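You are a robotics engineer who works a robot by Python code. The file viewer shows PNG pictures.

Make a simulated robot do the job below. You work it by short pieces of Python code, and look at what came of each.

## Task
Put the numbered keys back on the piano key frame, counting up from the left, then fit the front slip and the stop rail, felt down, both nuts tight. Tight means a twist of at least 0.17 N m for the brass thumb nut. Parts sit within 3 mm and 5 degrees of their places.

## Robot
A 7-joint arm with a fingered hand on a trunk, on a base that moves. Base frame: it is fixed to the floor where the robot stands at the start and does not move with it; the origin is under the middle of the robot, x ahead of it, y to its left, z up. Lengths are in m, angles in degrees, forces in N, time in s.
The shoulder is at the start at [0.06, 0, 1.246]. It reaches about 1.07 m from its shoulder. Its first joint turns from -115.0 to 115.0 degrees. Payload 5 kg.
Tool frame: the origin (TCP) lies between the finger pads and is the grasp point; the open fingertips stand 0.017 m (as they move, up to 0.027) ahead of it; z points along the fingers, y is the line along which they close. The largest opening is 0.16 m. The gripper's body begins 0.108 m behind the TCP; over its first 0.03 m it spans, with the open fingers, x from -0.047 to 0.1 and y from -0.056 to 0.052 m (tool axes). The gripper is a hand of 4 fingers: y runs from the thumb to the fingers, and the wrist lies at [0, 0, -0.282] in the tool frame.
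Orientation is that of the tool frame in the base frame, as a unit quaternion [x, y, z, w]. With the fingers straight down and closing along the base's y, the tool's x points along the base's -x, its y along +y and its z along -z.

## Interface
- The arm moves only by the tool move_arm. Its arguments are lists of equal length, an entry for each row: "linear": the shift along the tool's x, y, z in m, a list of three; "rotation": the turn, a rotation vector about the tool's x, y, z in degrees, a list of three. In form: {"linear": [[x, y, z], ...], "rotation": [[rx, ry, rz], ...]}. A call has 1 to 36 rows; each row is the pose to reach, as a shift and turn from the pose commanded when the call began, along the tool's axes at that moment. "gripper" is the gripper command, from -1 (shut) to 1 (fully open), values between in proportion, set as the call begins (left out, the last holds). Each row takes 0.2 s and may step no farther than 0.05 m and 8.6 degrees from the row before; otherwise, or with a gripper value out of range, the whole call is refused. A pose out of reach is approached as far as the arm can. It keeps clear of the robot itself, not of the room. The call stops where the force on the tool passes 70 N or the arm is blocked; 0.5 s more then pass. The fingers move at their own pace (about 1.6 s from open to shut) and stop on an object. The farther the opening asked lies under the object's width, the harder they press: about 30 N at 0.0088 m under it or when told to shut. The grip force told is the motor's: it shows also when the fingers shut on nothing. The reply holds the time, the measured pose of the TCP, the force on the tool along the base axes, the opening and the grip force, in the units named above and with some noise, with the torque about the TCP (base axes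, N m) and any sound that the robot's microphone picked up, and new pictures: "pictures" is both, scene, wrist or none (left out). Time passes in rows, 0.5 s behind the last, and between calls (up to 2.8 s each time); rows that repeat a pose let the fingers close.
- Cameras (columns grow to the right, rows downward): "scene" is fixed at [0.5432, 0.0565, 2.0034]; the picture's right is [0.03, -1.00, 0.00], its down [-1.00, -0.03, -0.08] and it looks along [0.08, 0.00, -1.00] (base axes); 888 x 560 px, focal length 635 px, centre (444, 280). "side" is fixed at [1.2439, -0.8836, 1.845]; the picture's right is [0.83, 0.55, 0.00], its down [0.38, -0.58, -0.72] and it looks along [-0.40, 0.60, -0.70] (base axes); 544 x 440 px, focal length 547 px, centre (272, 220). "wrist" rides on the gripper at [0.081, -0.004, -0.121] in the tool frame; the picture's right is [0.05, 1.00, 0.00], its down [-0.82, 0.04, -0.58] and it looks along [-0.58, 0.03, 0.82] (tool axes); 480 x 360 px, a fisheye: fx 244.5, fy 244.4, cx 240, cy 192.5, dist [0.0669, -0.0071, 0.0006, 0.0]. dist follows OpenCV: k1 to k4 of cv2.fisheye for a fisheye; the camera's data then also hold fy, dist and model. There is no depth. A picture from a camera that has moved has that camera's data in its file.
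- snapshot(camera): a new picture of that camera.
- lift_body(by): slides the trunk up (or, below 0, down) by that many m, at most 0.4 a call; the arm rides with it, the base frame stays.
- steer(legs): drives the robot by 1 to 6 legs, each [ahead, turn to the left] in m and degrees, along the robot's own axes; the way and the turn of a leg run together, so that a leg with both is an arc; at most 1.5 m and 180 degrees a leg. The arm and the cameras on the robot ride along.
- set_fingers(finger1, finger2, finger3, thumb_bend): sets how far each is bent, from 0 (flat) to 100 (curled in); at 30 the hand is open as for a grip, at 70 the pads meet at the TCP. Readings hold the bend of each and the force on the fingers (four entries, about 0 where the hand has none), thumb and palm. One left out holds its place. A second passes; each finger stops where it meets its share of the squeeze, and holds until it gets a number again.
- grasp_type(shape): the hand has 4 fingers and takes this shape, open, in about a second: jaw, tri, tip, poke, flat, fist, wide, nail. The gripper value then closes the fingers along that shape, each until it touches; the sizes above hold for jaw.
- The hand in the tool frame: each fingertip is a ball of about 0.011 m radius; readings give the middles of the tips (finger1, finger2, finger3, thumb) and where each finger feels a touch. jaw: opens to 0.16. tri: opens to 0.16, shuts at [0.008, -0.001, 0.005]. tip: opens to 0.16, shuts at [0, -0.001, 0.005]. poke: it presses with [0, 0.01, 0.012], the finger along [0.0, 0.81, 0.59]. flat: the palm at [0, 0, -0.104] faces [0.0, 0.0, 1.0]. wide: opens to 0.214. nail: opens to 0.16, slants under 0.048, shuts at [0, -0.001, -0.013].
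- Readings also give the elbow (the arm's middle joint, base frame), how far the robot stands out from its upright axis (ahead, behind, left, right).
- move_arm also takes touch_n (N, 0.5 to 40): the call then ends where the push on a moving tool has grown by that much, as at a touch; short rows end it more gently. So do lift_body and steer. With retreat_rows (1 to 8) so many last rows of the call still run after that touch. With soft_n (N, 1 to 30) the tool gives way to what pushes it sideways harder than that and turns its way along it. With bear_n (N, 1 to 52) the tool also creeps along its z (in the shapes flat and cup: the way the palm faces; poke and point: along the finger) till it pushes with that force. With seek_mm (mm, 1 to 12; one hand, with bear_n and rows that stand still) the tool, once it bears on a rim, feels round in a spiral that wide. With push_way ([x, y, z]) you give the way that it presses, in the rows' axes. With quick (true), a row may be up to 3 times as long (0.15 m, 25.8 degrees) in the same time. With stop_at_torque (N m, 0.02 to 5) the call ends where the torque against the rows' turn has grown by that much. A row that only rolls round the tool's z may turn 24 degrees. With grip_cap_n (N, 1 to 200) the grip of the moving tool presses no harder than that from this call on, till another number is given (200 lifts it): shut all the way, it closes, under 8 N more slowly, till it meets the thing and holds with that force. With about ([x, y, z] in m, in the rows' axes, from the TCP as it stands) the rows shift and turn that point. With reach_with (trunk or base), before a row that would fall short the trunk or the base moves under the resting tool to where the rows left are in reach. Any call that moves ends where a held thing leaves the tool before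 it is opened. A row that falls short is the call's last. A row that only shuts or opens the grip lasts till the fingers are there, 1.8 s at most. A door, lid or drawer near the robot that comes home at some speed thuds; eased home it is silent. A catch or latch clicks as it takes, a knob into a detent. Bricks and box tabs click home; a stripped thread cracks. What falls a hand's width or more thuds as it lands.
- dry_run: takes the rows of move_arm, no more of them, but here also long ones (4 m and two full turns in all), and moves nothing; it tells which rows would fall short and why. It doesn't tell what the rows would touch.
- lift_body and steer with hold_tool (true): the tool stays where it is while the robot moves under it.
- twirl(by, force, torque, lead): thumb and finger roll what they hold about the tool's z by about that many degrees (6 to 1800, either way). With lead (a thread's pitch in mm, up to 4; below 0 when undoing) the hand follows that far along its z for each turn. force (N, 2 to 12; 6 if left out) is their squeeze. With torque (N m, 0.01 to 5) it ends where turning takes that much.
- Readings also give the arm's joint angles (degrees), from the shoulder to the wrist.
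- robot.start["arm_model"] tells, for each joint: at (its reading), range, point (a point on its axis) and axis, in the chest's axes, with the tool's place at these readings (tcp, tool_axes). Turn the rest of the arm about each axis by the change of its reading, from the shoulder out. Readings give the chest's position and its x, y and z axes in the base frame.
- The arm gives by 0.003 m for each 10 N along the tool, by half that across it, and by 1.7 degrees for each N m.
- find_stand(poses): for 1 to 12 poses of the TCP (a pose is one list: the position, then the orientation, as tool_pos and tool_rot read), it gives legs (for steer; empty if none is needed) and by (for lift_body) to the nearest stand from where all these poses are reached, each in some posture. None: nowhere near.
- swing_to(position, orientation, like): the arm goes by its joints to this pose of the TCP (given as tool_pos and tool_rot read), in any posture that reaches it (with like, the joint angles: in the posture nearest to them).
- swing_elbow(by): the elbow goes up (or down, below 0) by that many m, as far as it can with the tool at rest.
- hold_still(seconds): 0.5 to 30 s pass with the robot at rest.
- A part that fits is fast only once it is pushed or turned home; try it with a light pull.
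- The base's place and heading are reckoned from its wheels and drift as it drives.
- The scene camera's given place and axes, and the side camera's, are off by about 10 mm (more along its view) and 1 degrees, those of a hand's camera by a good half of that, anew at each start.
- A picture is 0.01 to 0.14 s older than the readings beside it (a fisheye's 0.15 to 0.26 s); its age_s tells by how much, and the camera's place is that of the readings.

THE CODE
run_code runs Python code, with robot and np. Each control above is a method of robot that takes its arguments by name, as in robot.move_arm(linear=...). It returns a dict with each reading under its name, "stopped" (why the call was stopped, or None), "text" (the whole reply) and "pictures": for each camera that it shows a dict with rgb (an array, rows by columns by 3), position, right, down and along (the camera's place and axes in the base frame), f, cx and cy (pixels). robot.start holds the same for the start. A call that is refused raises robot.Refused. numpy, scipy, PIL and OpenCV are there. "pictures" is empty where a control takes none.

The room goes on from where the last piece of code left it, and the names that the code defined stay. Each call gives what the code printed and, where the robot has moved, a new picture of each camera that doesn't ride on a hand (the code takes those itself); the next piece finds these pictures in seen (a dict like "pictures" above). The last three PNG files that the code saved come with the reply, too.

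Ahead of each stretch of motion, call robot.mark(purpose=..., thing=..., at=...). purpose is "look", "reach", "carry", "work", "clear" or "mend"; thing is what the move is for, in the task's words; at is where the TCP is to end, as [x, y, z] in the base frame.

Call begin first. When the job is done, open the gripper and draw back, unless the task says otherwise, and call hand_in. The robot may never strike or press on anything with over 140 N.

Request:
begin()

```text
The code runs in /workdir/runs/start0.
time_s: 0.0
tool_pos: [0.4973, -0.1748, 1.0584]
tool_rot: [0.0, 1.0, 0.0, 0.0]
contact_force: [0.0, -0.1, -0.2]
wrist_torque: [0.03, 0.01, 0.0]
grip_width: 0.1601
gripper_force: 0.1
shape: jaw
bend: [30.0, 30.0, 30.0, 30.0]
finger forces: [0.1, 0.1, 0.1, 0.0, 0.1, 0.1]
fingertips: [[0.0301, 0.0903, 0.007], [-0.0001, 0.0904, 0.0077], [-0.03, 0.0907, 0.0065], [-0.0001, -0.0921, 0.0044]]
joint angles: [13.9, 20.3, -9.0, 115.9, -9.0, 51.4, -129.2]
elbow: [0.2235, -0.0473, 1.5974]
trunk travel left (down, up): [-0.855, 0.135]
robot x, y, heading: [-0.0037, -0.0003, 0.1]
stands out: [0.564, 0.302, 0.345, 0.345]
chest position: [-0.0003, 0.0005, 1.2453]
chest axes: [[1.0, 0.0, 0.0], [0.0, 1.0, 0.0], [0.0, 0.0, 1.0]]
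at 0 s; pictures: scene, side
```

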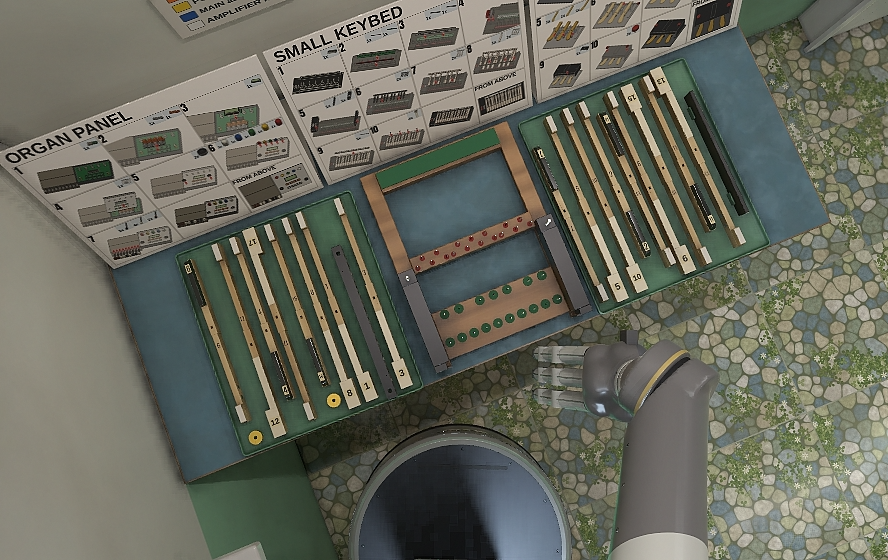

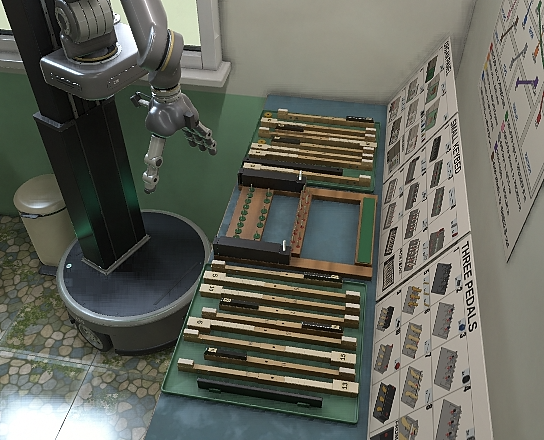

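```python
import cv2, os
from PIL import Image
print(os.getcwd())
print(robot.start.keys())
for k,v in robot.start.items():
    if k not in ('pictures','text'): print(k, v)
P=robot.start['pictures']
for k,v in P.items():
    print(k, {a:b for a,b in v.items() if a!='rgb'}, v['rgb'].shape)
def crop(img,x0,y0,x1,y1,s,name):
    c=img[y0:y1,x0:x1]
    c=cv2.resize(c,None,fx=s,fy=s,interpolation=cv2.INTER_CUBIC)
    Image.fromarray(c).save(name)
sc=P['scene']['rgb']
crop(sc,160,170,440,470,4,'a.png')
crop(sc,340,100,620,400,4,'b.png')
crop(sc,500,40,790,330,4,'c.png')
```

```text
/workdir/runs/start0
dict_keys(['stopped', 'text', 'time_s', 'tool_pos', 'tool_rot', 'contact_force', 'wrist_torque', 'grip_width', 'gripper_force', 'shape', 'bend', 'finger forces', 'fingertips', 'joint angles', 'elbow', 'trunk travel left (down, up)', 'robot x, y, heading', 'stands out', 'chest position', 'chest axes', 'pictures', 'arm_model'])
stopped None
time_s 0.0
tool_pos [0.4973, -0.1748, 1.0584]
tool_rot [0.0, 1.0, 0.0, 0.0]
contact_force [0.0, -0.1, -0.2]
wrist_torque [0.03, 0.01, 0.0]
grip_width 0.1601
gripper_force 0.1
shape jaw
bend [30.0, 30.0, 30.0, 30.0]
finger forces [0.1, 0.1, 0.1, 0.0, 0.1, 0.1]
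fingertips [[0.0301, 0.0903, 0.007], [-0.0001, 0.0904, 0.0077], [-0.03, 0.0907, 0.0065], [-0.0001, -0.0921, 0.0044]]
joint angles [13.9, 20.3, -9.0, 115.9, -9.0, 51.4, -129.2]
elbow [0.2235, -0.0473, 1.5974]
trunk travel left (down, up) [-0.855, 0.135]
robot x, y, heading [-0.0037, -0.0003, 0.1]
stands out [0.564, 0.302, 0.345, 0.345]
chest position [-0.0003, 0.0005, 1.2453]
chest axes [[1.0, 0.0, 0.0], [0.0, 1.0, 0.0], [0.0, 0.0, 1.0]]
arm_model {'at': [13.93, 20.3, -9.03, 115.91, -9.0, 51.38, -129.18], 'range': [[-112.0, 112.0], [-18.0, 155.0], [-147.0, 147.0], [2.0, 147.0], [-164.0, 164.0], [-164.0, 164.0], [-172.0, 172.0]], 'point': [[0.0599, 0.0, -0.0999], [0.0599, 0.0, 0.0001], [0.099, -0.0097, 0.1089], [0.2243, -0.0472, 0.3494], [0.3301, -0.0945, 0.2865], [0.4978, -0.1749, 0.0945], [0.4979, -0.1749, 0.0245]], 'axis': [[0.0, 0.0, -1.0], [0.2407, 0.9706, 0.0], [0.3367, -0.0835, 0.9379], [0.3805, 0.9232, -0.0544], [0.6276, -0.301, -0.718], [0.5473, 0.6714, -0.4996], [0.0005, 0.0004, -1.0]], 'slides': [False, False, False, False, False, False, False], 'tcp': [0.498, -0.1748, -0.1872], 'tool_axes': [[-1.0, 0.0, -0.0005], [0.0, 1.0, 0.0004], [0.0005, 0.0004, -1.0]]}
scene {'position': array([0.5432, 0.0565, 2.0034]), 'right': array([ 0.0316, -0.9995,  0.    ]), 'down': array([-0.996 , -0.0315, -0.0834]), 'along': array([ 0.0833,  0.0026, -0.9965]), 'f': 635.0, 'cx': 444.0, 'cy': 280.0, 'age_s': 0.107} (560, 888, 3)
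wrist {'position': array([ 0.4169, -0.1783,  1.1802]), 'right': array([-5.160e-02,  9.987e-01,  7.000e-04]), 'down': array([0.815 , 0.0418, 0.578 ]), 'along': array([ 0.5772,  0.0304, -0.816 ]), 'f': 244.5, 'cx': 240.0, 'cy': 192.5, 'fy': 244.4, 'dist': array([ 0.0669, -0.0071,  0.0006,  0.    ]), 'model': 'fisheye', 'age_s': 0.242} (360, 480, 3)
side {'position': array([ 1.2439, -0.8836,  1.845 ]), 'right': array([0.8334, 0.5526, 0.    ]), 'down': array([ 0.3846, -0.5801, -0.7181]), 'along': array([-0.3968,  0.5985, -0.696 ]), 'f': 547.0, 'cx': 272.0, 'cy': 220.0, 'age_s': 0.098} (440, 544, 3)
at 0 s; pictures: a.png, b.png, c.png
```

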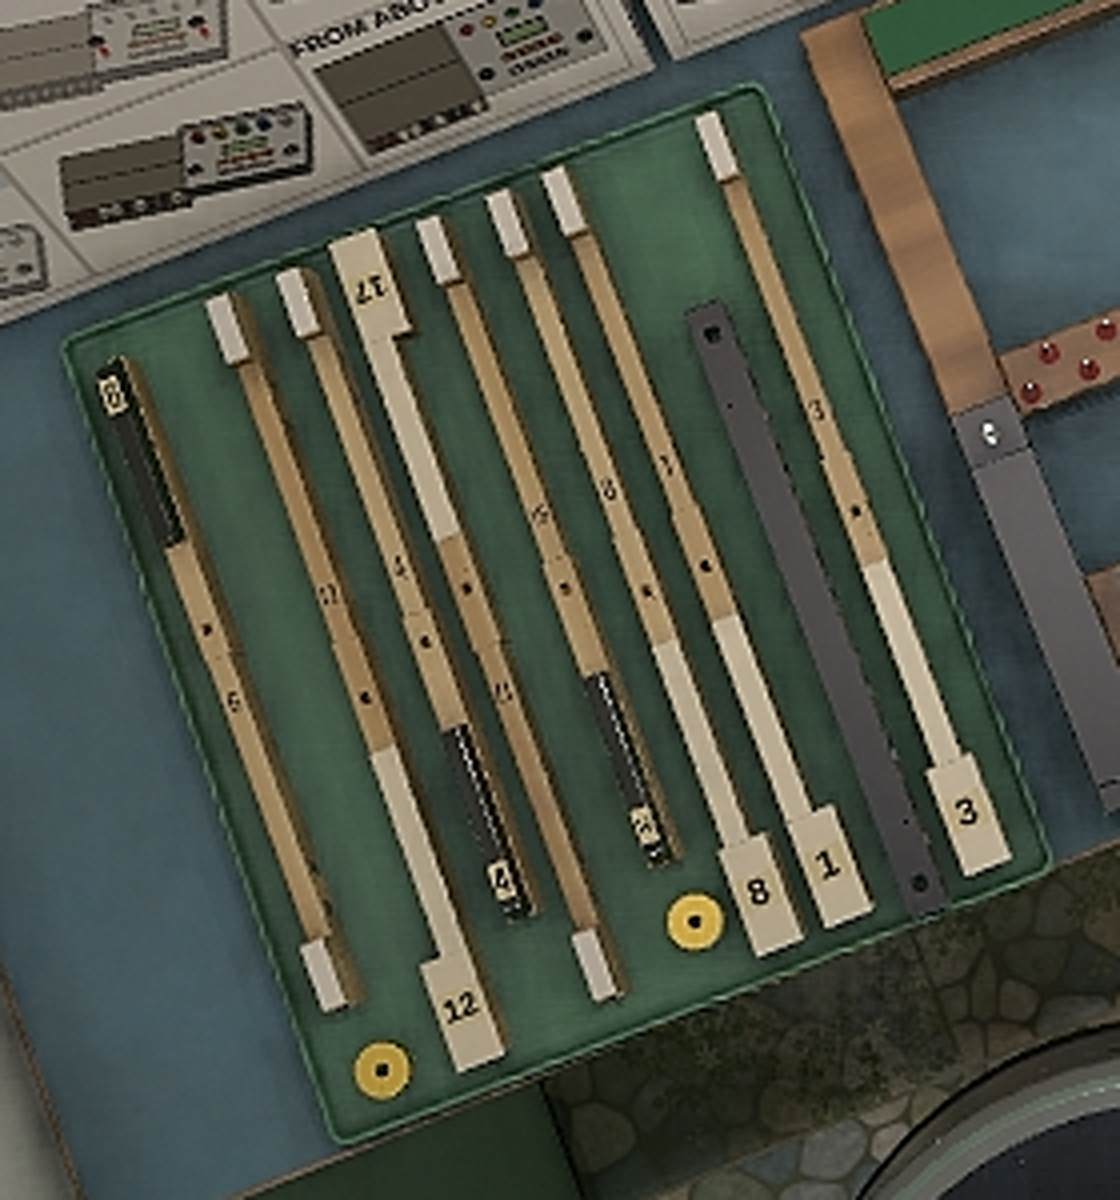

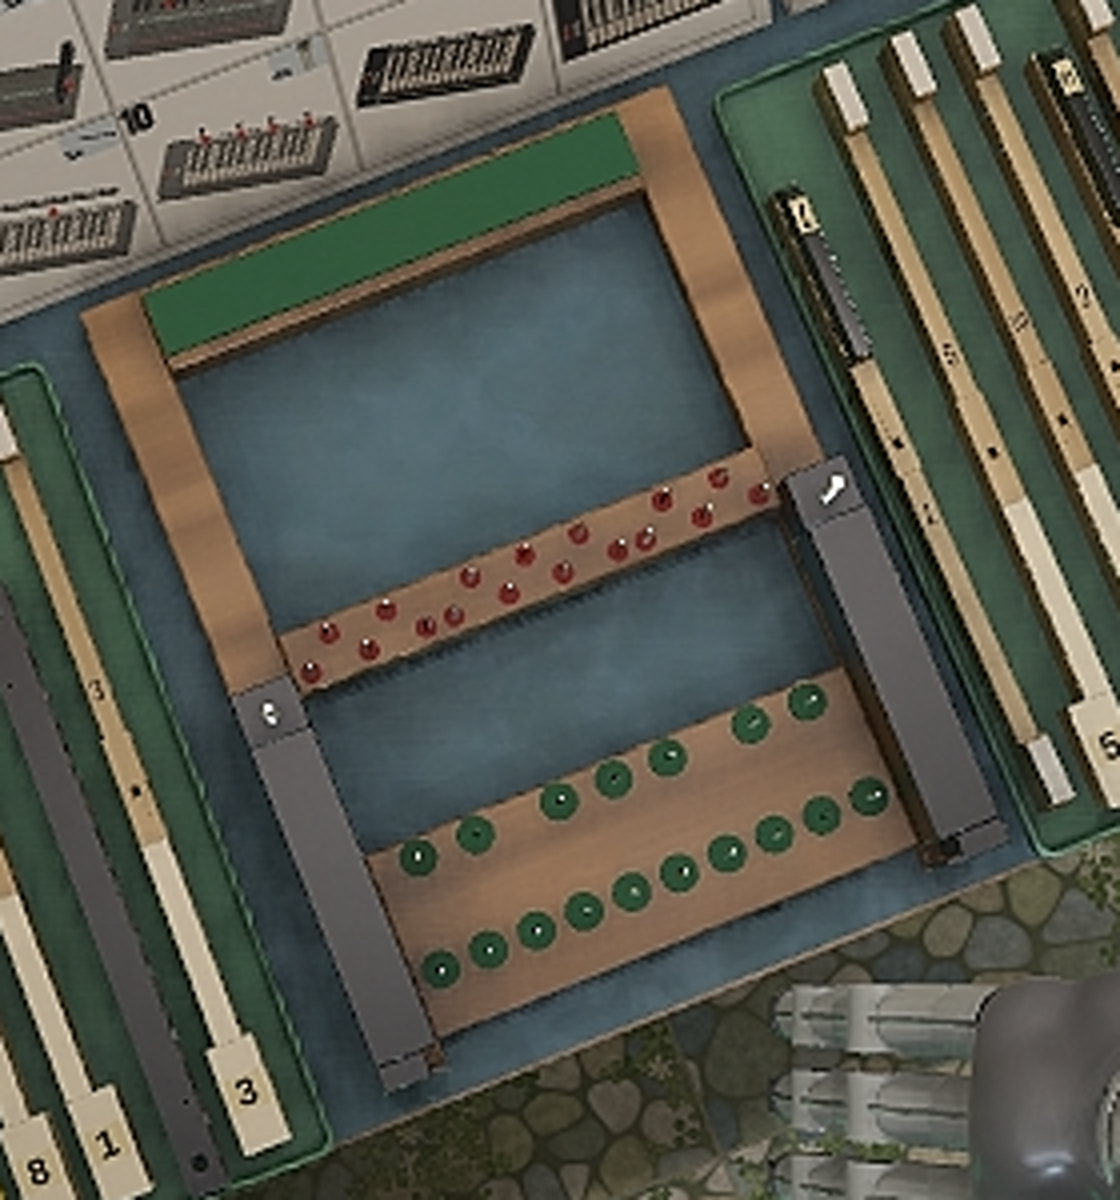

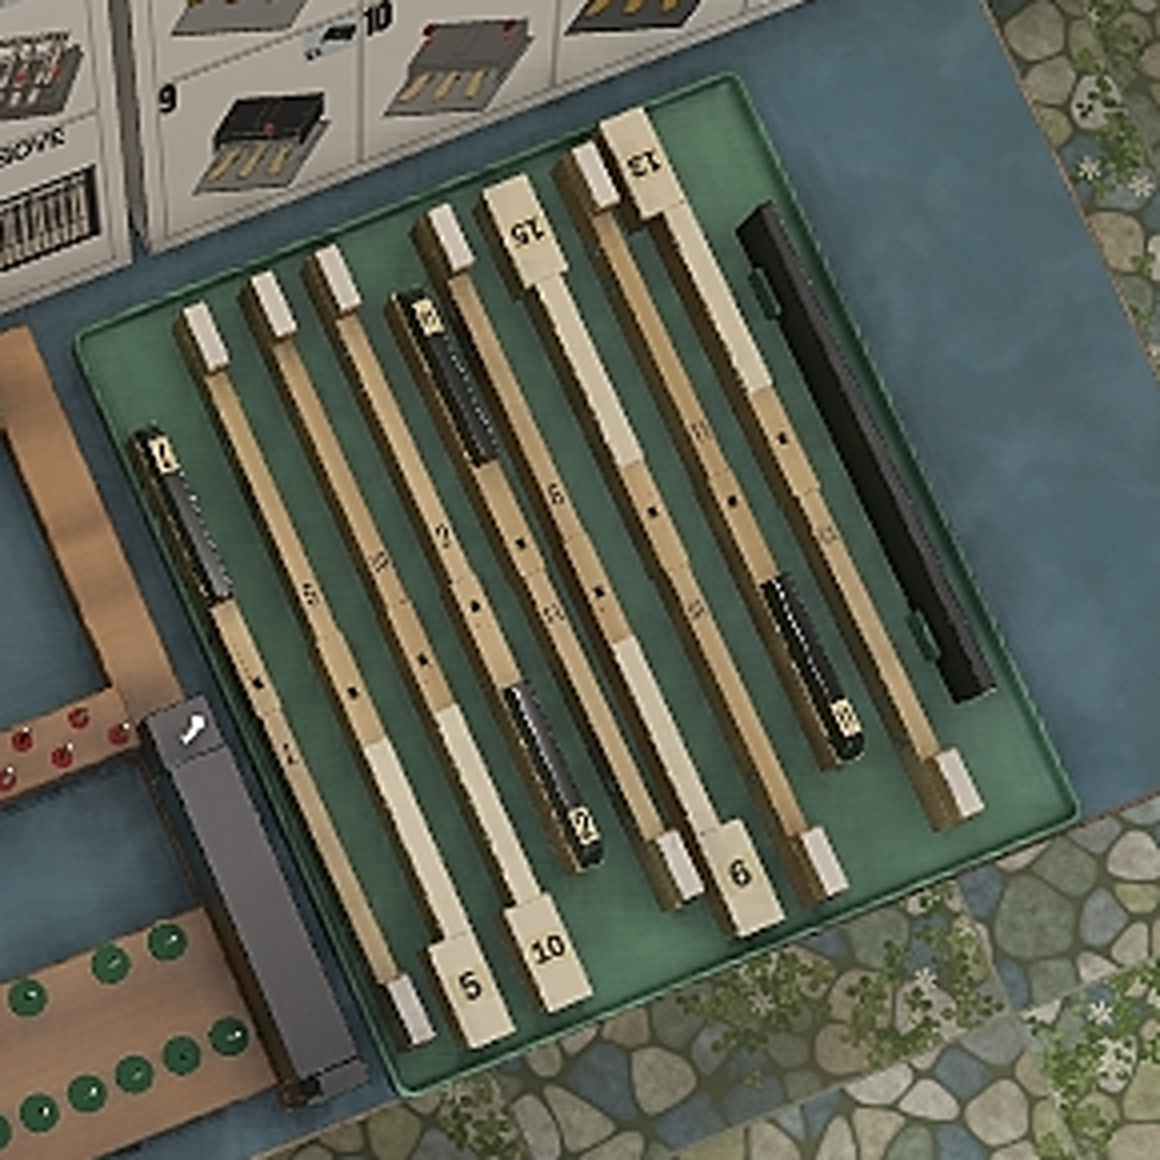

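```python
def snap(cam,n=1):
    ims=[];
    for i in range(n):
        r=robot.snapshot(camera=cam)
        p=r['pictures'][cam]
        ims.append(p['rgb'].astype(np.float32))
    p=dict(p); p['rgb']=np.clip(np.mean(ims,0)+0.5,0,255).astype(np.uint8); p['stack']=ims
    return p
S0=snap('scene',8); D0=snap('side',8); W0=snap('wrist',4)
print(np.std(S0['stack'],0).mean(), np.std(D0['stack'],0).mean(), np.std(W0['stack'],0).mean())
r=robot.snapshot(camera='scene'); print(r['text'])
crop(D0['rgb'],190,80,400,300,5,'a.png')
crop(D0['rgb'],150,230,400,440,5,'b.png')
crop(W0['rgb'],0,0,480,360,2.5,'c.png')
```

```text
0.68822736 0.6946553 4.0241065
taken
at 0 s; pictures: a.png, b.png, c.png
```

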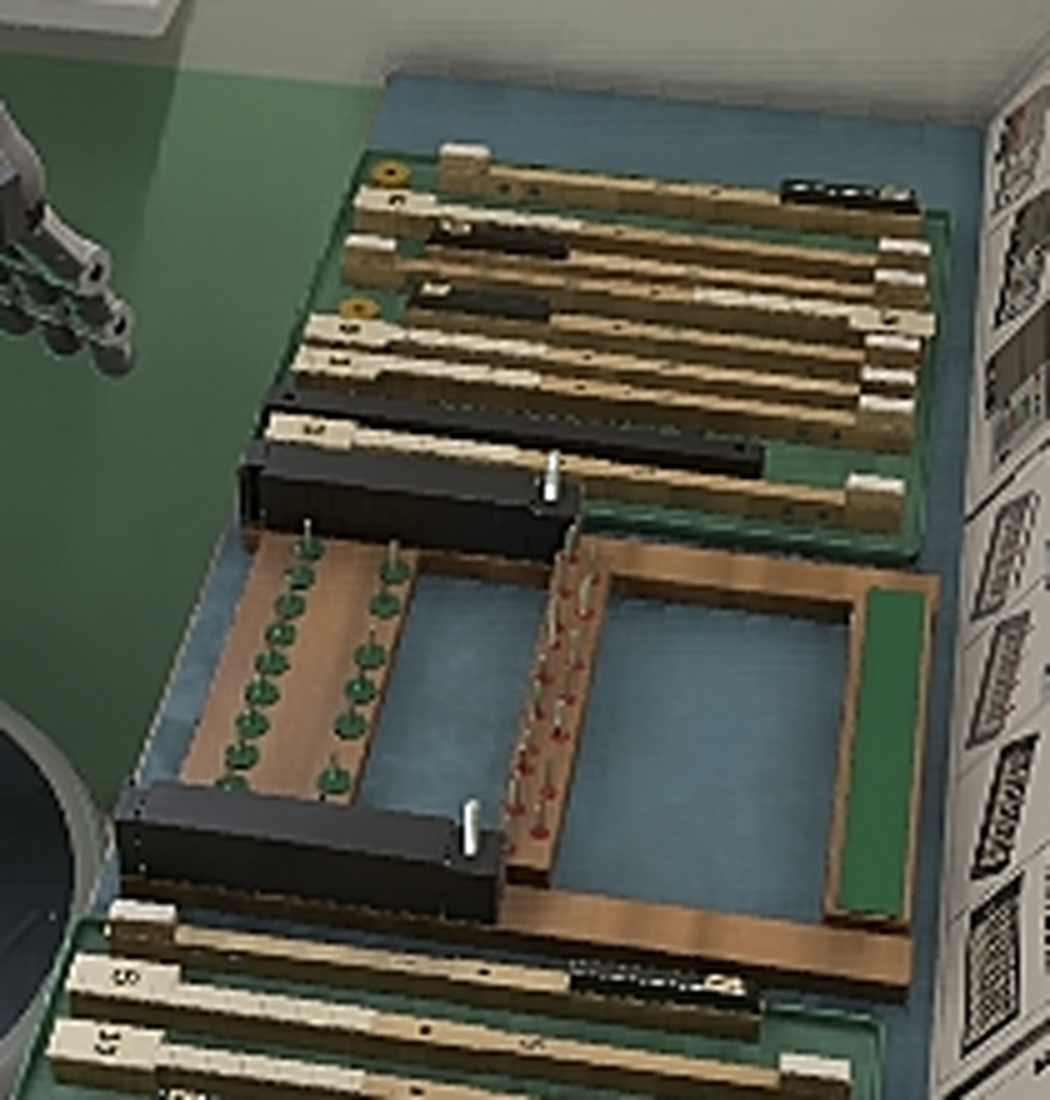

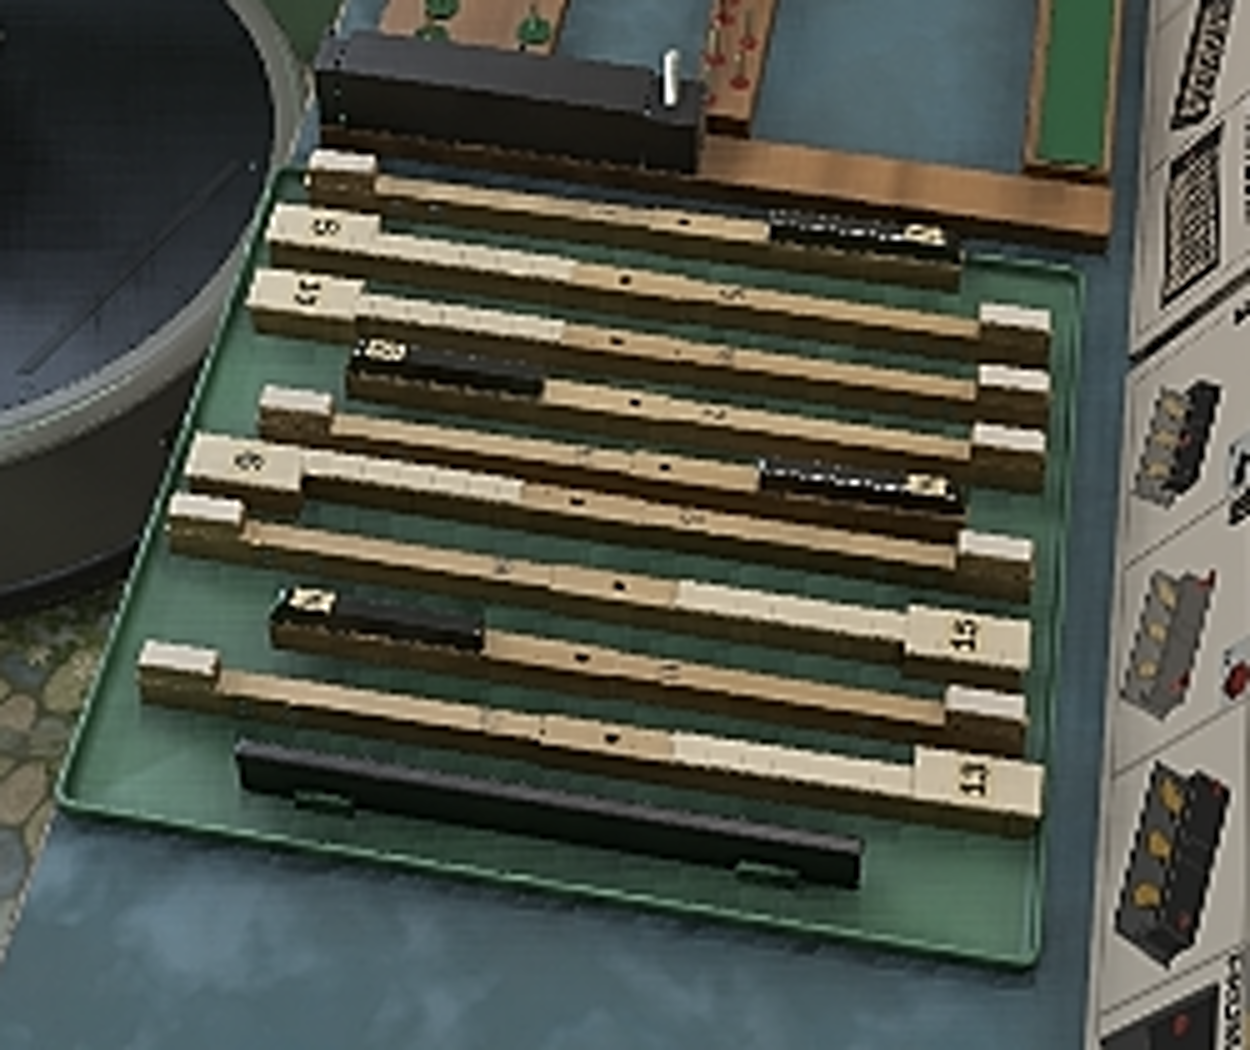

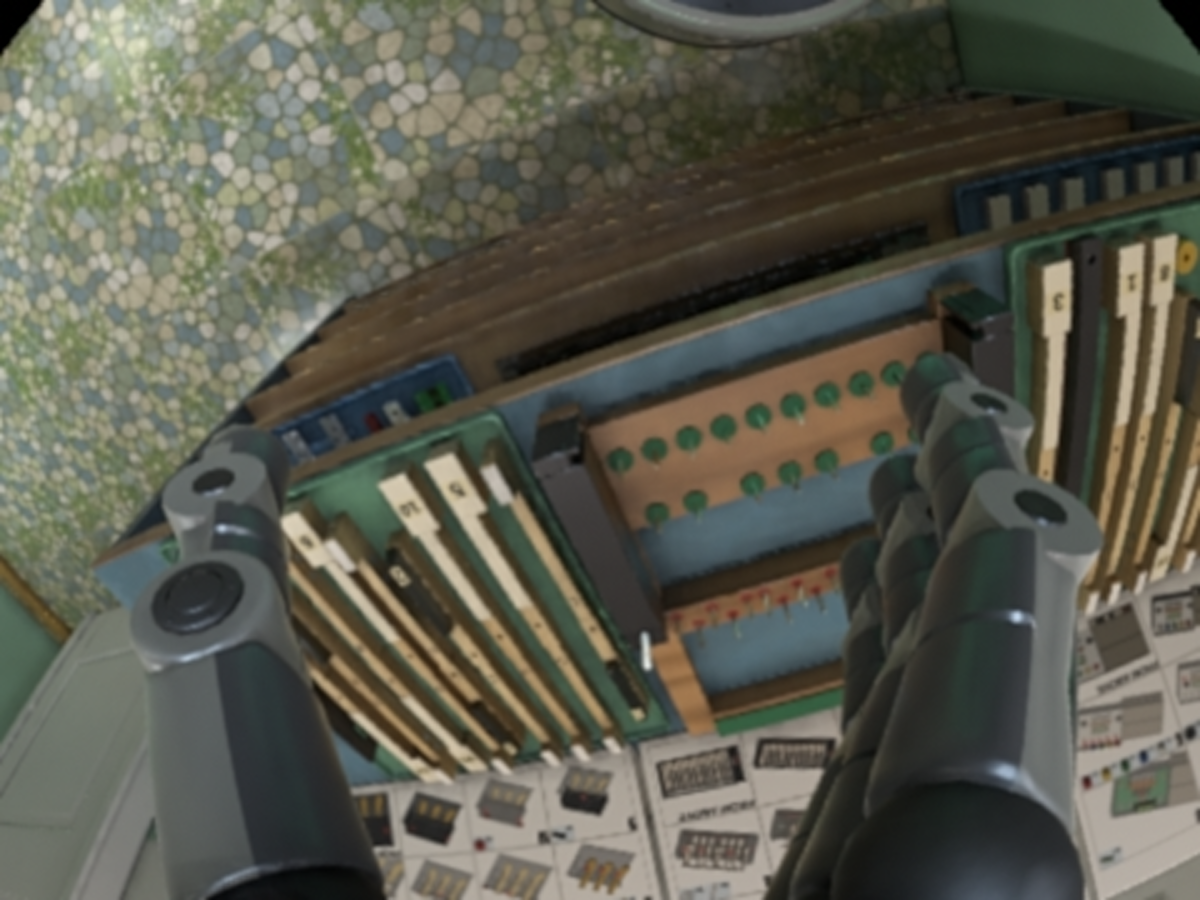

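```python
from scipy.spatial.transform import Rotation as R
from scipy.optimize import least_squares
np.set_printoptions(precision=4,suppress=True,linewidth=160)
def camR(c): 
    M=np.array([c['right'],c['down'],c['along']]).T
    u,s,vt=np.linalg.svd(M); return u@vt
def proj(c,X):
    X=np.atleast_2d(np.asarray(X,float)); p=(X-c['position'])@camR(c)
    if c.get('model')=='fisheye':
        r=np.hypot(p[:,0],p[:,1]); th=np.arctan2(r,p[:,2]); k=c['dist']
        td=th*(1+k[0]*th**2+k[1]*th**4+k[2]*th**6+k[3]*th**8)
        s=td/np.maximum(r,1e-12)
        return np.c_[c['cx']+c['f']*p[:,0]*s, c['cy']+c['fy']*p[:,1]*s]
    return np.c_[c['cx']+c['f']*p[:,0]/p[:,2], c['cy']+c['f']*p[:,1]/p[:,2]]
def ray(c,uv):
    uv=np.atleast_2d(np.asarray(uv,float))
    x=(uv[:,0]-c['cx'])/c['f']; y=(uv[:,1]-c['cy'])/c.get('fy',c['f'])
    if c.get('model')=='fisheye':
        td=np.hypot(x,y); th=td.copy(); k=c['dist']
        for i in range(20): th=td/(1+k[0]*th**2+k[1]*th**4+k[2]*th**6+k[3]*th**8)
        s=np.sin(th)/np.maximum(td,1e-12); d=np.c_[x*s,y*s,np.cos(th)]
    else:
        d=np.c_[x,y,np.ones(len(x))]; d/=np.linalg.norm(d,axis=1)[:,None]
    return d@camR(c).T
def onz(c,uv,z):
    d=ray(c,uv); t=(z-c['position'][2])/d[:,2]; return c['position']+d*np.reshape(t,(-1,1))
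def tri(obs):
    A=np.zeros((3,3)); b=np.zeros(3)
    for c,uv in obs:
        d=ray(c,uv)[0]; M=np.eye(3)-np.outer(d,d); A+=M; b+=M@c['position']
    X=np.linalg.solve(A,b)
    return X,[np.round(proj(c,X)[0]-uv,1) for c,uv in obs]
def un(p,x0,y0,s): return np.array([(p[0]+.5)/s-.5+x0,(p[1]+.5)/s-.5+y0])
sa=lambda *p:un(p,160,170,4); sb=lambda *p:un(p,340,100,4); scc=lambda *p:un(p,500,40,4)
da=lambda *p:un(p,190,80,5); db=lambda *p:un(p,150,230,5); wa=lambda *p:un(p,0,0,2.5)
pts={'nut1':(sa(381,1070),da(390,173),None),'nut2':(sa(694,921),da(357,308),wa(1187,257)),
'h7':(scc(257,683),db(683,222),wa(594,631)),'h5':(scc(352,692),db(625,280),wa(538,625)),'h10':(scc(422,660),db(616,341),None),'h2':(scc(474,607),db(634,402),None),
'h14':(scc(520,543),db(664,467),None),'h6':(scc(599,593),db(577,502),None),'h15':(scc(652,512),db(618,586),None),'h11':(scc(732,500),db(581,658),None),'h13':(scc(782,438),db(611,738),None),
'fBR':(sb(667,87),da(910,940),None),'fBL':(sb(82,316),da(937,577),None),
'gb1':(sb(418,857),da(393,571),None),'gb7':(sb(806,701),None,wa(657,514)),'gb6':(sb(750,723),da(333,780),wa(696,502)),'gb3':(sb(559,801),da(369,657),wa(826,461)),
'gw1':(sb(440,969),da(309,547),None),'gw5':(sb(631,891),da(271,663),wa(793,405)),
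'railh1':(sa(919,883),da(289,397),wa(1092,260)),'railh2':(sa(712,333),da(741,448),None),
'tabFL':(np.array([186,485.]),None,None),'tabBL':(np.array([113,271.]),None,None)}
for k,(a,b,c) in pts.items():
    if b is not None: print(k,'SD',*tri([(S0,a),(D0,b)]))
    if c is not None: print(k,'SW',*tri([(S0,a),(W0,c)]))
```

```text
nut1 SD [0.3546 0.4048 0.8217] [array([-4.2, -6.7]), array([-4.3,  0.2])]
nut2 SD [0.4258 0.2635 0.8249] [array([-3.9, -6.1]), array([-4.2,  0.1])]
nut2 SW [0.4287 0.2519 0.8334] [array([ 1.7, -7.1]), array([ 3.5, -5.9])]
h7 SD [ 0.7884 -0.1544  0.8291] [array([-3.3, -4.9]), array([-4.6,  0.3])]
h7 SW [ 0.7726 -0.159   0.8708] [array([ 3.3, -0.8]), array([ 3.1, -0.9])]
h5 SD [ 0.7851 -0.1993  0.8288] [array([-3.1, -4.6]), array([-4.4,  0.2])]
h5 SW [ 0.7693 -0.2019  0.8704] [array([ 3.2, -0.5]), array([ 3. , -0.7])]
h10 SD [ 0.8014 -0.2319  0.8287] [array([-3.2, -4.6]), array([-4.5,  0.2])]
h2 SD [ 0.8274 -0.2562  0.8284] [array([-3.1, -4.6]), array([-4.6,  0.2])]
h14 SD [ 0.8584 -0.278   0.8278] [array([-2.9, -4.4]), array([-4.4,  0.2])]
h6 SD [ 0.8359 -0.315   0.8277] [array([-3.2, -4.5]), array([-4.7,  0.2])]
h15 SD [ 0.8752 -0.3404  0.8273] [array([-2.9, -4.2]), array([-4.5,  0.2])]
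h11 SD [ 0.8818 -0.3782  0.8273] [array([-2.9, -4.1]), array([-4.4,  0.2])]
h13 SD [ 0.9128 -0.4021  0.8266] [array([-2.9, -4.1]), array([-4.6,  0.2])]
fBR SD [ 0.9541 -0.0399  0.8458] [array([-3.9, -7. ]), array([-6.2,  0.9])]
fBL SD [0.8416 0.2323 0.8222] [array([-3.9, -6.5]), array([-5.,  1.])]
gb1 SD [0.5883 0.0643 0.8299] [array([-3.6, -5.4]), array([-4.3,  0.2])]
gb7 SW [ 0.6562 -0.1218  0.8691] [array([ 4.2, -1.8]), array([ 4.6, -2. ])]
gb6 SD [ 0.6543 -0.0881  0.83  ] [array([-3.3, -4.9]), array([-4.2,  0.1])]
gb6 SW [ 0.6464 -0.0972  0.8667] [array([ 4.2, -2.2]), array([ 4.7, -2.3])]
gb3 SD [ 0.6161 -0.0003  0.8287] [array([-3.5, -5.3]), array([-4.3,  0.1])]
gb3 SW [ 0.6122 -0.0131  0.8588] [array([ 4.4, -3.9]), array([ 5.3, -3.7])]
gw1 SD [0.5378 0.053  0.832 ] [array([-3.8, -5.8]), array([-4.5,  0. ])]
gw5 SD [ 0.5754 -0.0344  0.8303] [array([-3.6, -5.2]), array([-4.3,  0. ])]
gw5 SW [ 0.5725 -0.0461  0.8605] [array([ 4.2, -3.8]), array([ 5.4, -4. ])]
railh1 SD [0.4467 0.1607 0.8303] [array([-4. , -6.1]), array([-4.4,  0. ])]
railh1 SW [0.4499 0.1485 0.8432] [array([ 2.2, -7.1]), array([ 4.2, -6.6])]
railh2 SD [0.6974 0.2672 0.8283] [array([-4. , -6.2]), array([-4.6,  0.7])]
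at 0 s; pictures: none, as the robot has not moved
```

```python
import time
def T_of(r): return np.array(r['tool_pos']),R.from_quat(r['tool_rot']).as_matrix()
p0,R0=T_of(robot.start)
tips=np.array(robot.start['fingertips'])@R0.T+p0
def show(c,x0,y0,x1,y1,s,name,pts=None,col=(255,0,0),rad=None,gain=1.0,gamma=1.0):
    im=c['rgb'][y0:y1,x0:x1].astype(np.float32)
    im=np.clip(255*(gain*im/255)**gamma,0,255).astype(np.uint8)
    im=cv2.resize(im,None,fx=s,fy=s,interpolation=cv2.INTER_CUBIC)
    if pts is not None:
        for i,q in enumerate(np.atleast_2d(pts)):
            a=((q[0]-x0+.5)*s-.5,(q[1]-y0+.5)*s-.5)
            rr=2 if rad is None else rad[i]*s
            cv2.circle(im,(int(a[0]*16),int(a[1]*16)),int(rr*16),col,1,cv2.LINE_AA,4)
    if name: Image.fromarray(im).save(name)
    return im
def rads(c,X,r): return c['f']*r/np.linalg.norm(X-c['position'],axis=1)
show(S0,510,320,650,430,8,'a.png',proj(S0,tips),rad=rads(S0,tips,.011),gamma=.8)
show(D0,120,80,240,200,8,'b.png',proj(D0,tips),rad=rads(D0,tips,.011),gamma=.8)
show(W0,0,100,480,300,2.5,'c.png',proj(W0,tips),rad=rads(W0,tips,.011),gamma=.8)
print(proj(S0,tips),proj(D0,tips),proj(W0,tips))
```

```text
[[537.3718 387.5262]
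 [537.6283 366.9895]
 [537.9329 346.8169]
 [661.0385 371.0289]] [[187.9307 141.3937]
 [197.6019 145.6862]
 [207.3299 149.3318]
 [145.405  185.4314]] [[385.1562 145.3986]
 [370.322  184.7508]
 [357.7327 218.8235]
 [ 99.5617 175.7891]]
at 0 s; pictures: a.png, b.png, c.png
```

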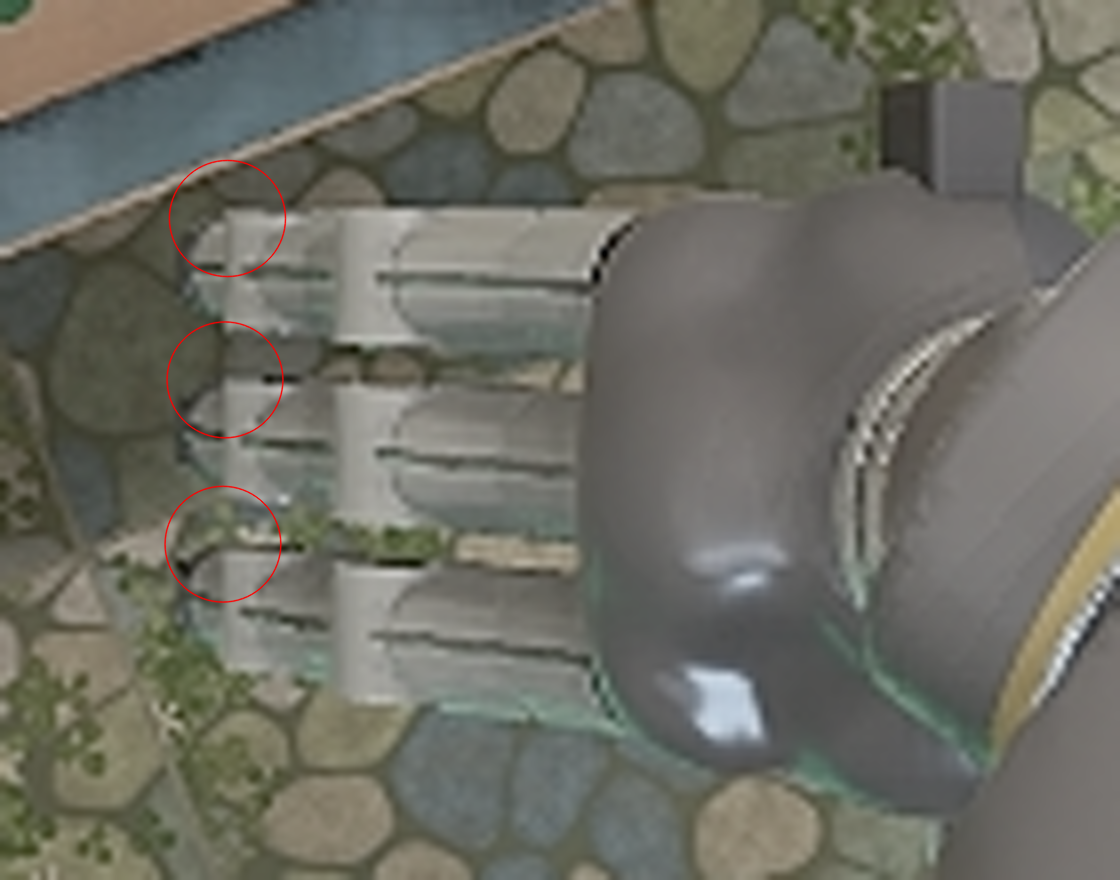

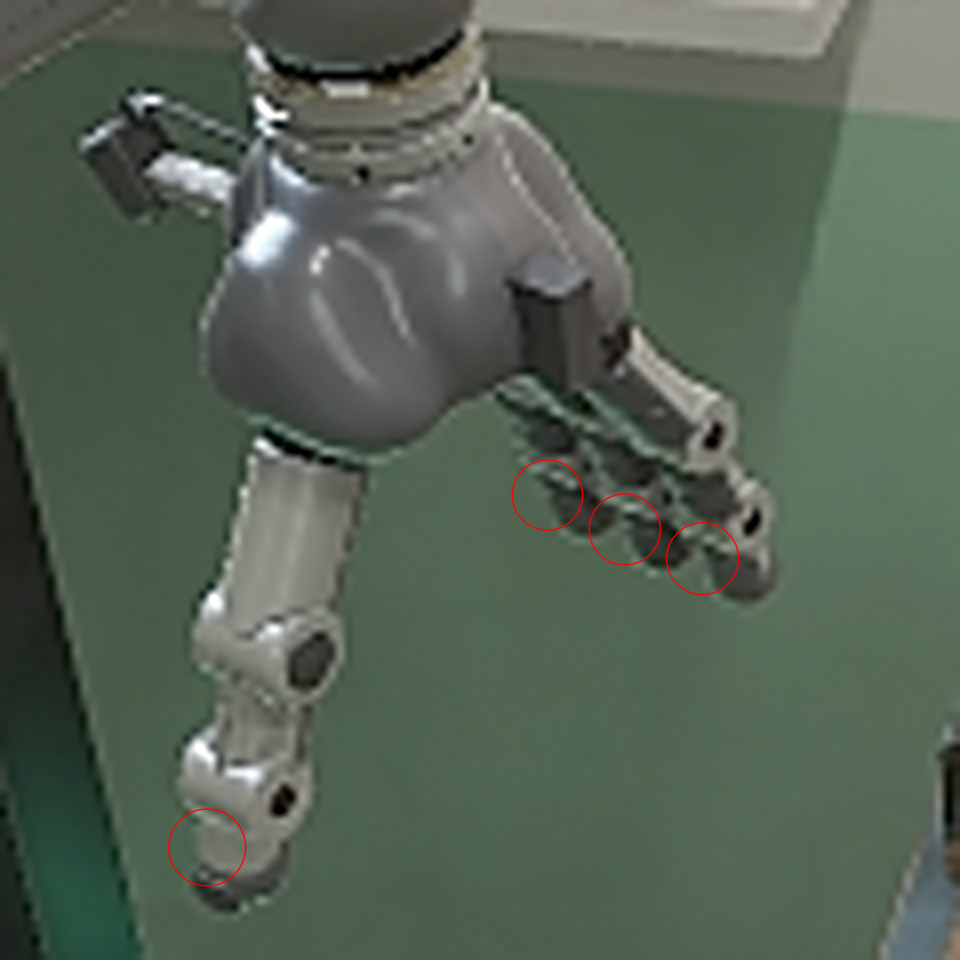

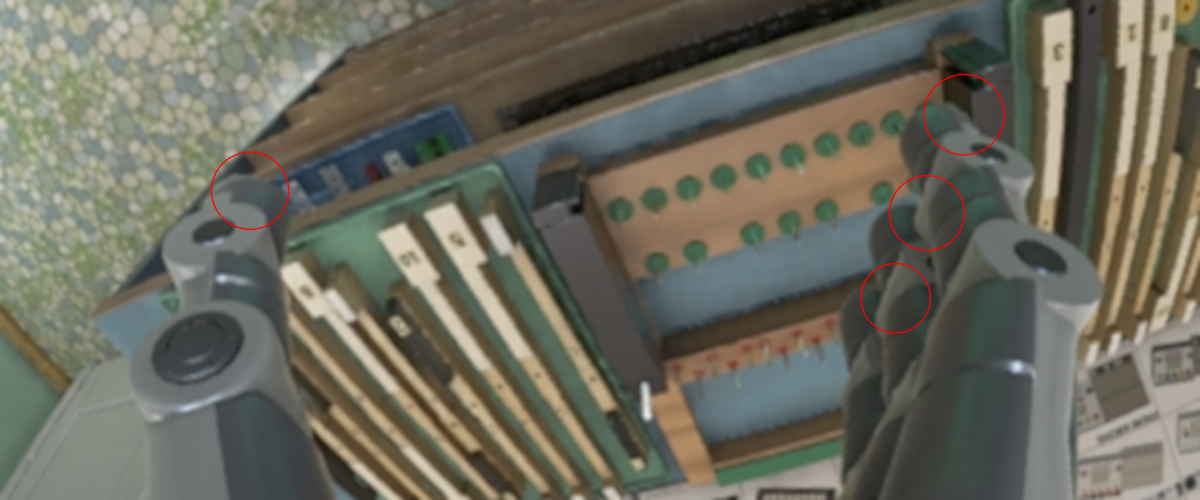

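```python
def adj(c,x):
    c2=dict(c); M=camR(c)
    c2['position']=np.array(c['position'])+M@x[:3]; M2=M@R.from_rotvec(x[3:6]).as_matrix()
    c2['right'],c2['down'],c2['along']=M2.T; return c2
names=[k for k,(a,b,c) in pts.items() if (b is not None or c is not None) and k!='fBR']
X0=np.array([tri([(S0,pts[k][0])]+([(D0,pts[k][1])] if pts[k][1] is not None else [(W0,pts[k][2])]))[0] for k in names])
tS=[un(p,510,320,8) for p in [(233,608),(235,440),(235,272)]]
tD=[un(p,120,80,8) for p in [(580,500),(660,537),(742,568),(232,875)]]
tW=[un(p,0,100,2.5) for p in [(935,138),(900,235),(870,315),(243,210)]]
def f(x):
    cs=[adj(S0,x[:6]),adj(D0,x[6:12]),adj(W0,x[12:18])]; X=x[18:].reshape(-1,3); r=[]
    for i,k in enumerate(names):
        for c,uv in zip(cs,pts[k]):
            if uv is not None: r+=list((proj(c,X[i])[0]-uv)/0.3)
    r+=list(((proj(cs[0],tips[:3])-tS)/1.0).ravel())+list(((proj(cs[1],tips)-tD)/1.0).ravel())+list(((proj(cs[2],tips)-tW)/2.0).ravel())
    for grp in (['h7','h5','h10','h2','h14','h6','h15','h11','h13'],['nut1','nut2'],['gb1','gb7','gb6','gb3','gw1','gw5'],['railh1','railh2']):
        z=np.array([X[names.index(k),2] for k in grp]); r+=list((z-z.mean())/0.0005)
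    sg=np.array([.01,.01,.015,.015,.015,.015]); r+=list(x[:6]/sg)+list(x[6:12]/sg)+list(x[12:18]/sg/.6)
    return np.array(r)
s=least_squares(f,np.r_[np.zeros(18),X0.ravel()])
print(s.cost, s.x[:18].reshape(3,6))
XX=dict(zip(names,s.x[18:].reshape(-1,3)))
for k in names: print(k,XX[k])
xS,xD,xW=s.x[:6],s.x[6:12],s.x[12:18]
S1,D1,W1=adj(S0,xS),adj(D0,xD),adj(W0,xW)
gw=onz(S1,[sb(440,969),sb(868,797)],XX['gw1'][2]); d=gw[1]-gw[0]; print(gw,np.linalg.norm(d)/9,np.degrees(np.arctan2(d[1],d[0]))+90)
```

```text
15.280790502525345 [[-0.004  -0.0011  0.0002  0.0106  0.0034  0.0027]
 [ 0.001  -0.0021  0.0157  0.0027 -0.0097 -0.0008]
 [ 0.0046 -0.0037 -0.0051  0.0129  0.0062  0.003 ]]
nut1 [0.3605 0.3923 0.837 ]
nut2 [0.4303 0.2546 0.8372]
h7 [ 0.7896 -0.1578  0.8459]
h5 [ 0.7863 -0.2025  0.8456]
h10 [ 0.8025 -0.2345  0.8457]
h2 [ 0.8282 -0.2585  0.8457]
h14 [ 0.8589 -0.28    0.8457]
h6 [ 0.8368 -0.3165  0.8457]
h15 [ 0.8756 -0.3414  0.8457]
h11 [ 0.8823 -0.3786  0.8458]
h13 [ 0.9128 -0.4021  0.8458]
fBL [0.84   0.2222 0.8396]
gb1 [0.5915 0.0579 0.8438]
gb7 [ 0.6685 -0.1182  0.8438]
gb6 [ 0.6571 -0.0924  0.844 ]
gb3 [ 0.619  -0.006   0.8436]
gw1 [0.5412 0.0469 0.844 ]
gw5 [ 0.5786 -0.0395  0.8436]
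railh1 [0.4514 0.1528 0.8439]
railh2 [0.6981 0.2572 0.844 ]
[[ 0.5411  0.0466  0.844 ]
 [ 0.625  -0.147   0.844 ]] 0.02343561131353459 23.43001180258166
at 0 s; pictures: none, as the robot has not moved
```

```python
ang0=np.radians(23.43); O0=gw.mean(0)*[1,1,0]
def axes(a): return np.array([np.sin(a),-np.cos(a),0]),np.array([np.cos(a),np.sin(a),0])
def mkW(O,a):
    U,V=axes(a); M=np.array([U,V,[0,0,1]])
    return (lambda q:O+np.asarray(q,float)@M),(lambda X:(np.asarray(X,float)-O)@M.T)
toW0,toT0=mkW(O0,ang0)
def rect(c,toW,u0,u1,v0,v1,z,res,name=None,grid=0.01,gamma=1.0,gain=1.0,lab=0.02):
    us=np.arange(u0,u1,res); vs=np.arange(v1,v0,-res)
    UU,VV=np.meshgrid(us,vs); q=np.c_[UU.ravel(),VV.ravel(),np.full(UU.size,z)]
    p=proj(c,toW(q)).astype(np.float32)
    im=cv2.remap(c['rgb'],p[:,0].reshape(UU.shape),p[:,1].reshape(UU.shape),cv2.INTER_CUBIC)
    im=np.clip(255*(gain*im.astype(np.float32)/255)**gamma,0,255).astype(np.uint8)
    if grid:
        for k in range(int(np.ceil(u0/grid)),int(u1/grid)+1):
            x=int(round((k*grid-u0)/res)); cv2.line(im,(x,0),(x,8),(255,255,0),1)
            if abs(k*grid/lab-round(k*grid/lab))<1e-6: cv2.putText(im,'%d'%round(k*grid*1000),(x-12,22),0,0.38,(255,255,0),1,cv2.LINE_AA)
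        for k in range(int(np.ceil(v0/grid)),int(v1/grid)+1):
            y=int(round((v1-k*grid)/res)); cv2.line(im,(0,y),(8,y),(255,255,0),1)
            if abs(k*grid/lab-round(k*grid/lab))<1e-6: cv2.putText(im,'%d'%round(k*grid*1000),(10,y+4),0,0.38,(255,255,0),1,cv2.LINE_AA)
    if name: Image.fromarray(im).save(name)
    return im
rect(S1,toW0,-0.53,-0.13,-0.07,0.38,0.8458,0.0004,'a.png',gamma=.8)
rect(S1,toW0,-0.2,0.2,-0.07,0.38,0.844,0.0004,'b.png',gamma=.8)
rect(S1,toW0,0.13,0.57,-0.07,0.38,0.8458,0.0004,'c.png',gamma=.8)
print(toT0([0,0,0]), toT0(S1['position']), toT0(D1['position']))
print(toT0(onz(S1,[(186,485),(113,271),(829,223),(737,28)],0.82)))
```

```text
[-0.2779 -0.515   0.    ] [-0.117   0.0084  2.0033] [1.0147 0.2737 1.8355]
[[-0.6455 -0.0625  0.82  ]
 [-0.641   0.3562  0.82  ]
 [ 0.6443 -0.0589  0.82  ]
 [ 0.6408  0.3568  0.82  ]]
at 0 s; pictures: a.png, b.png, c.png
```

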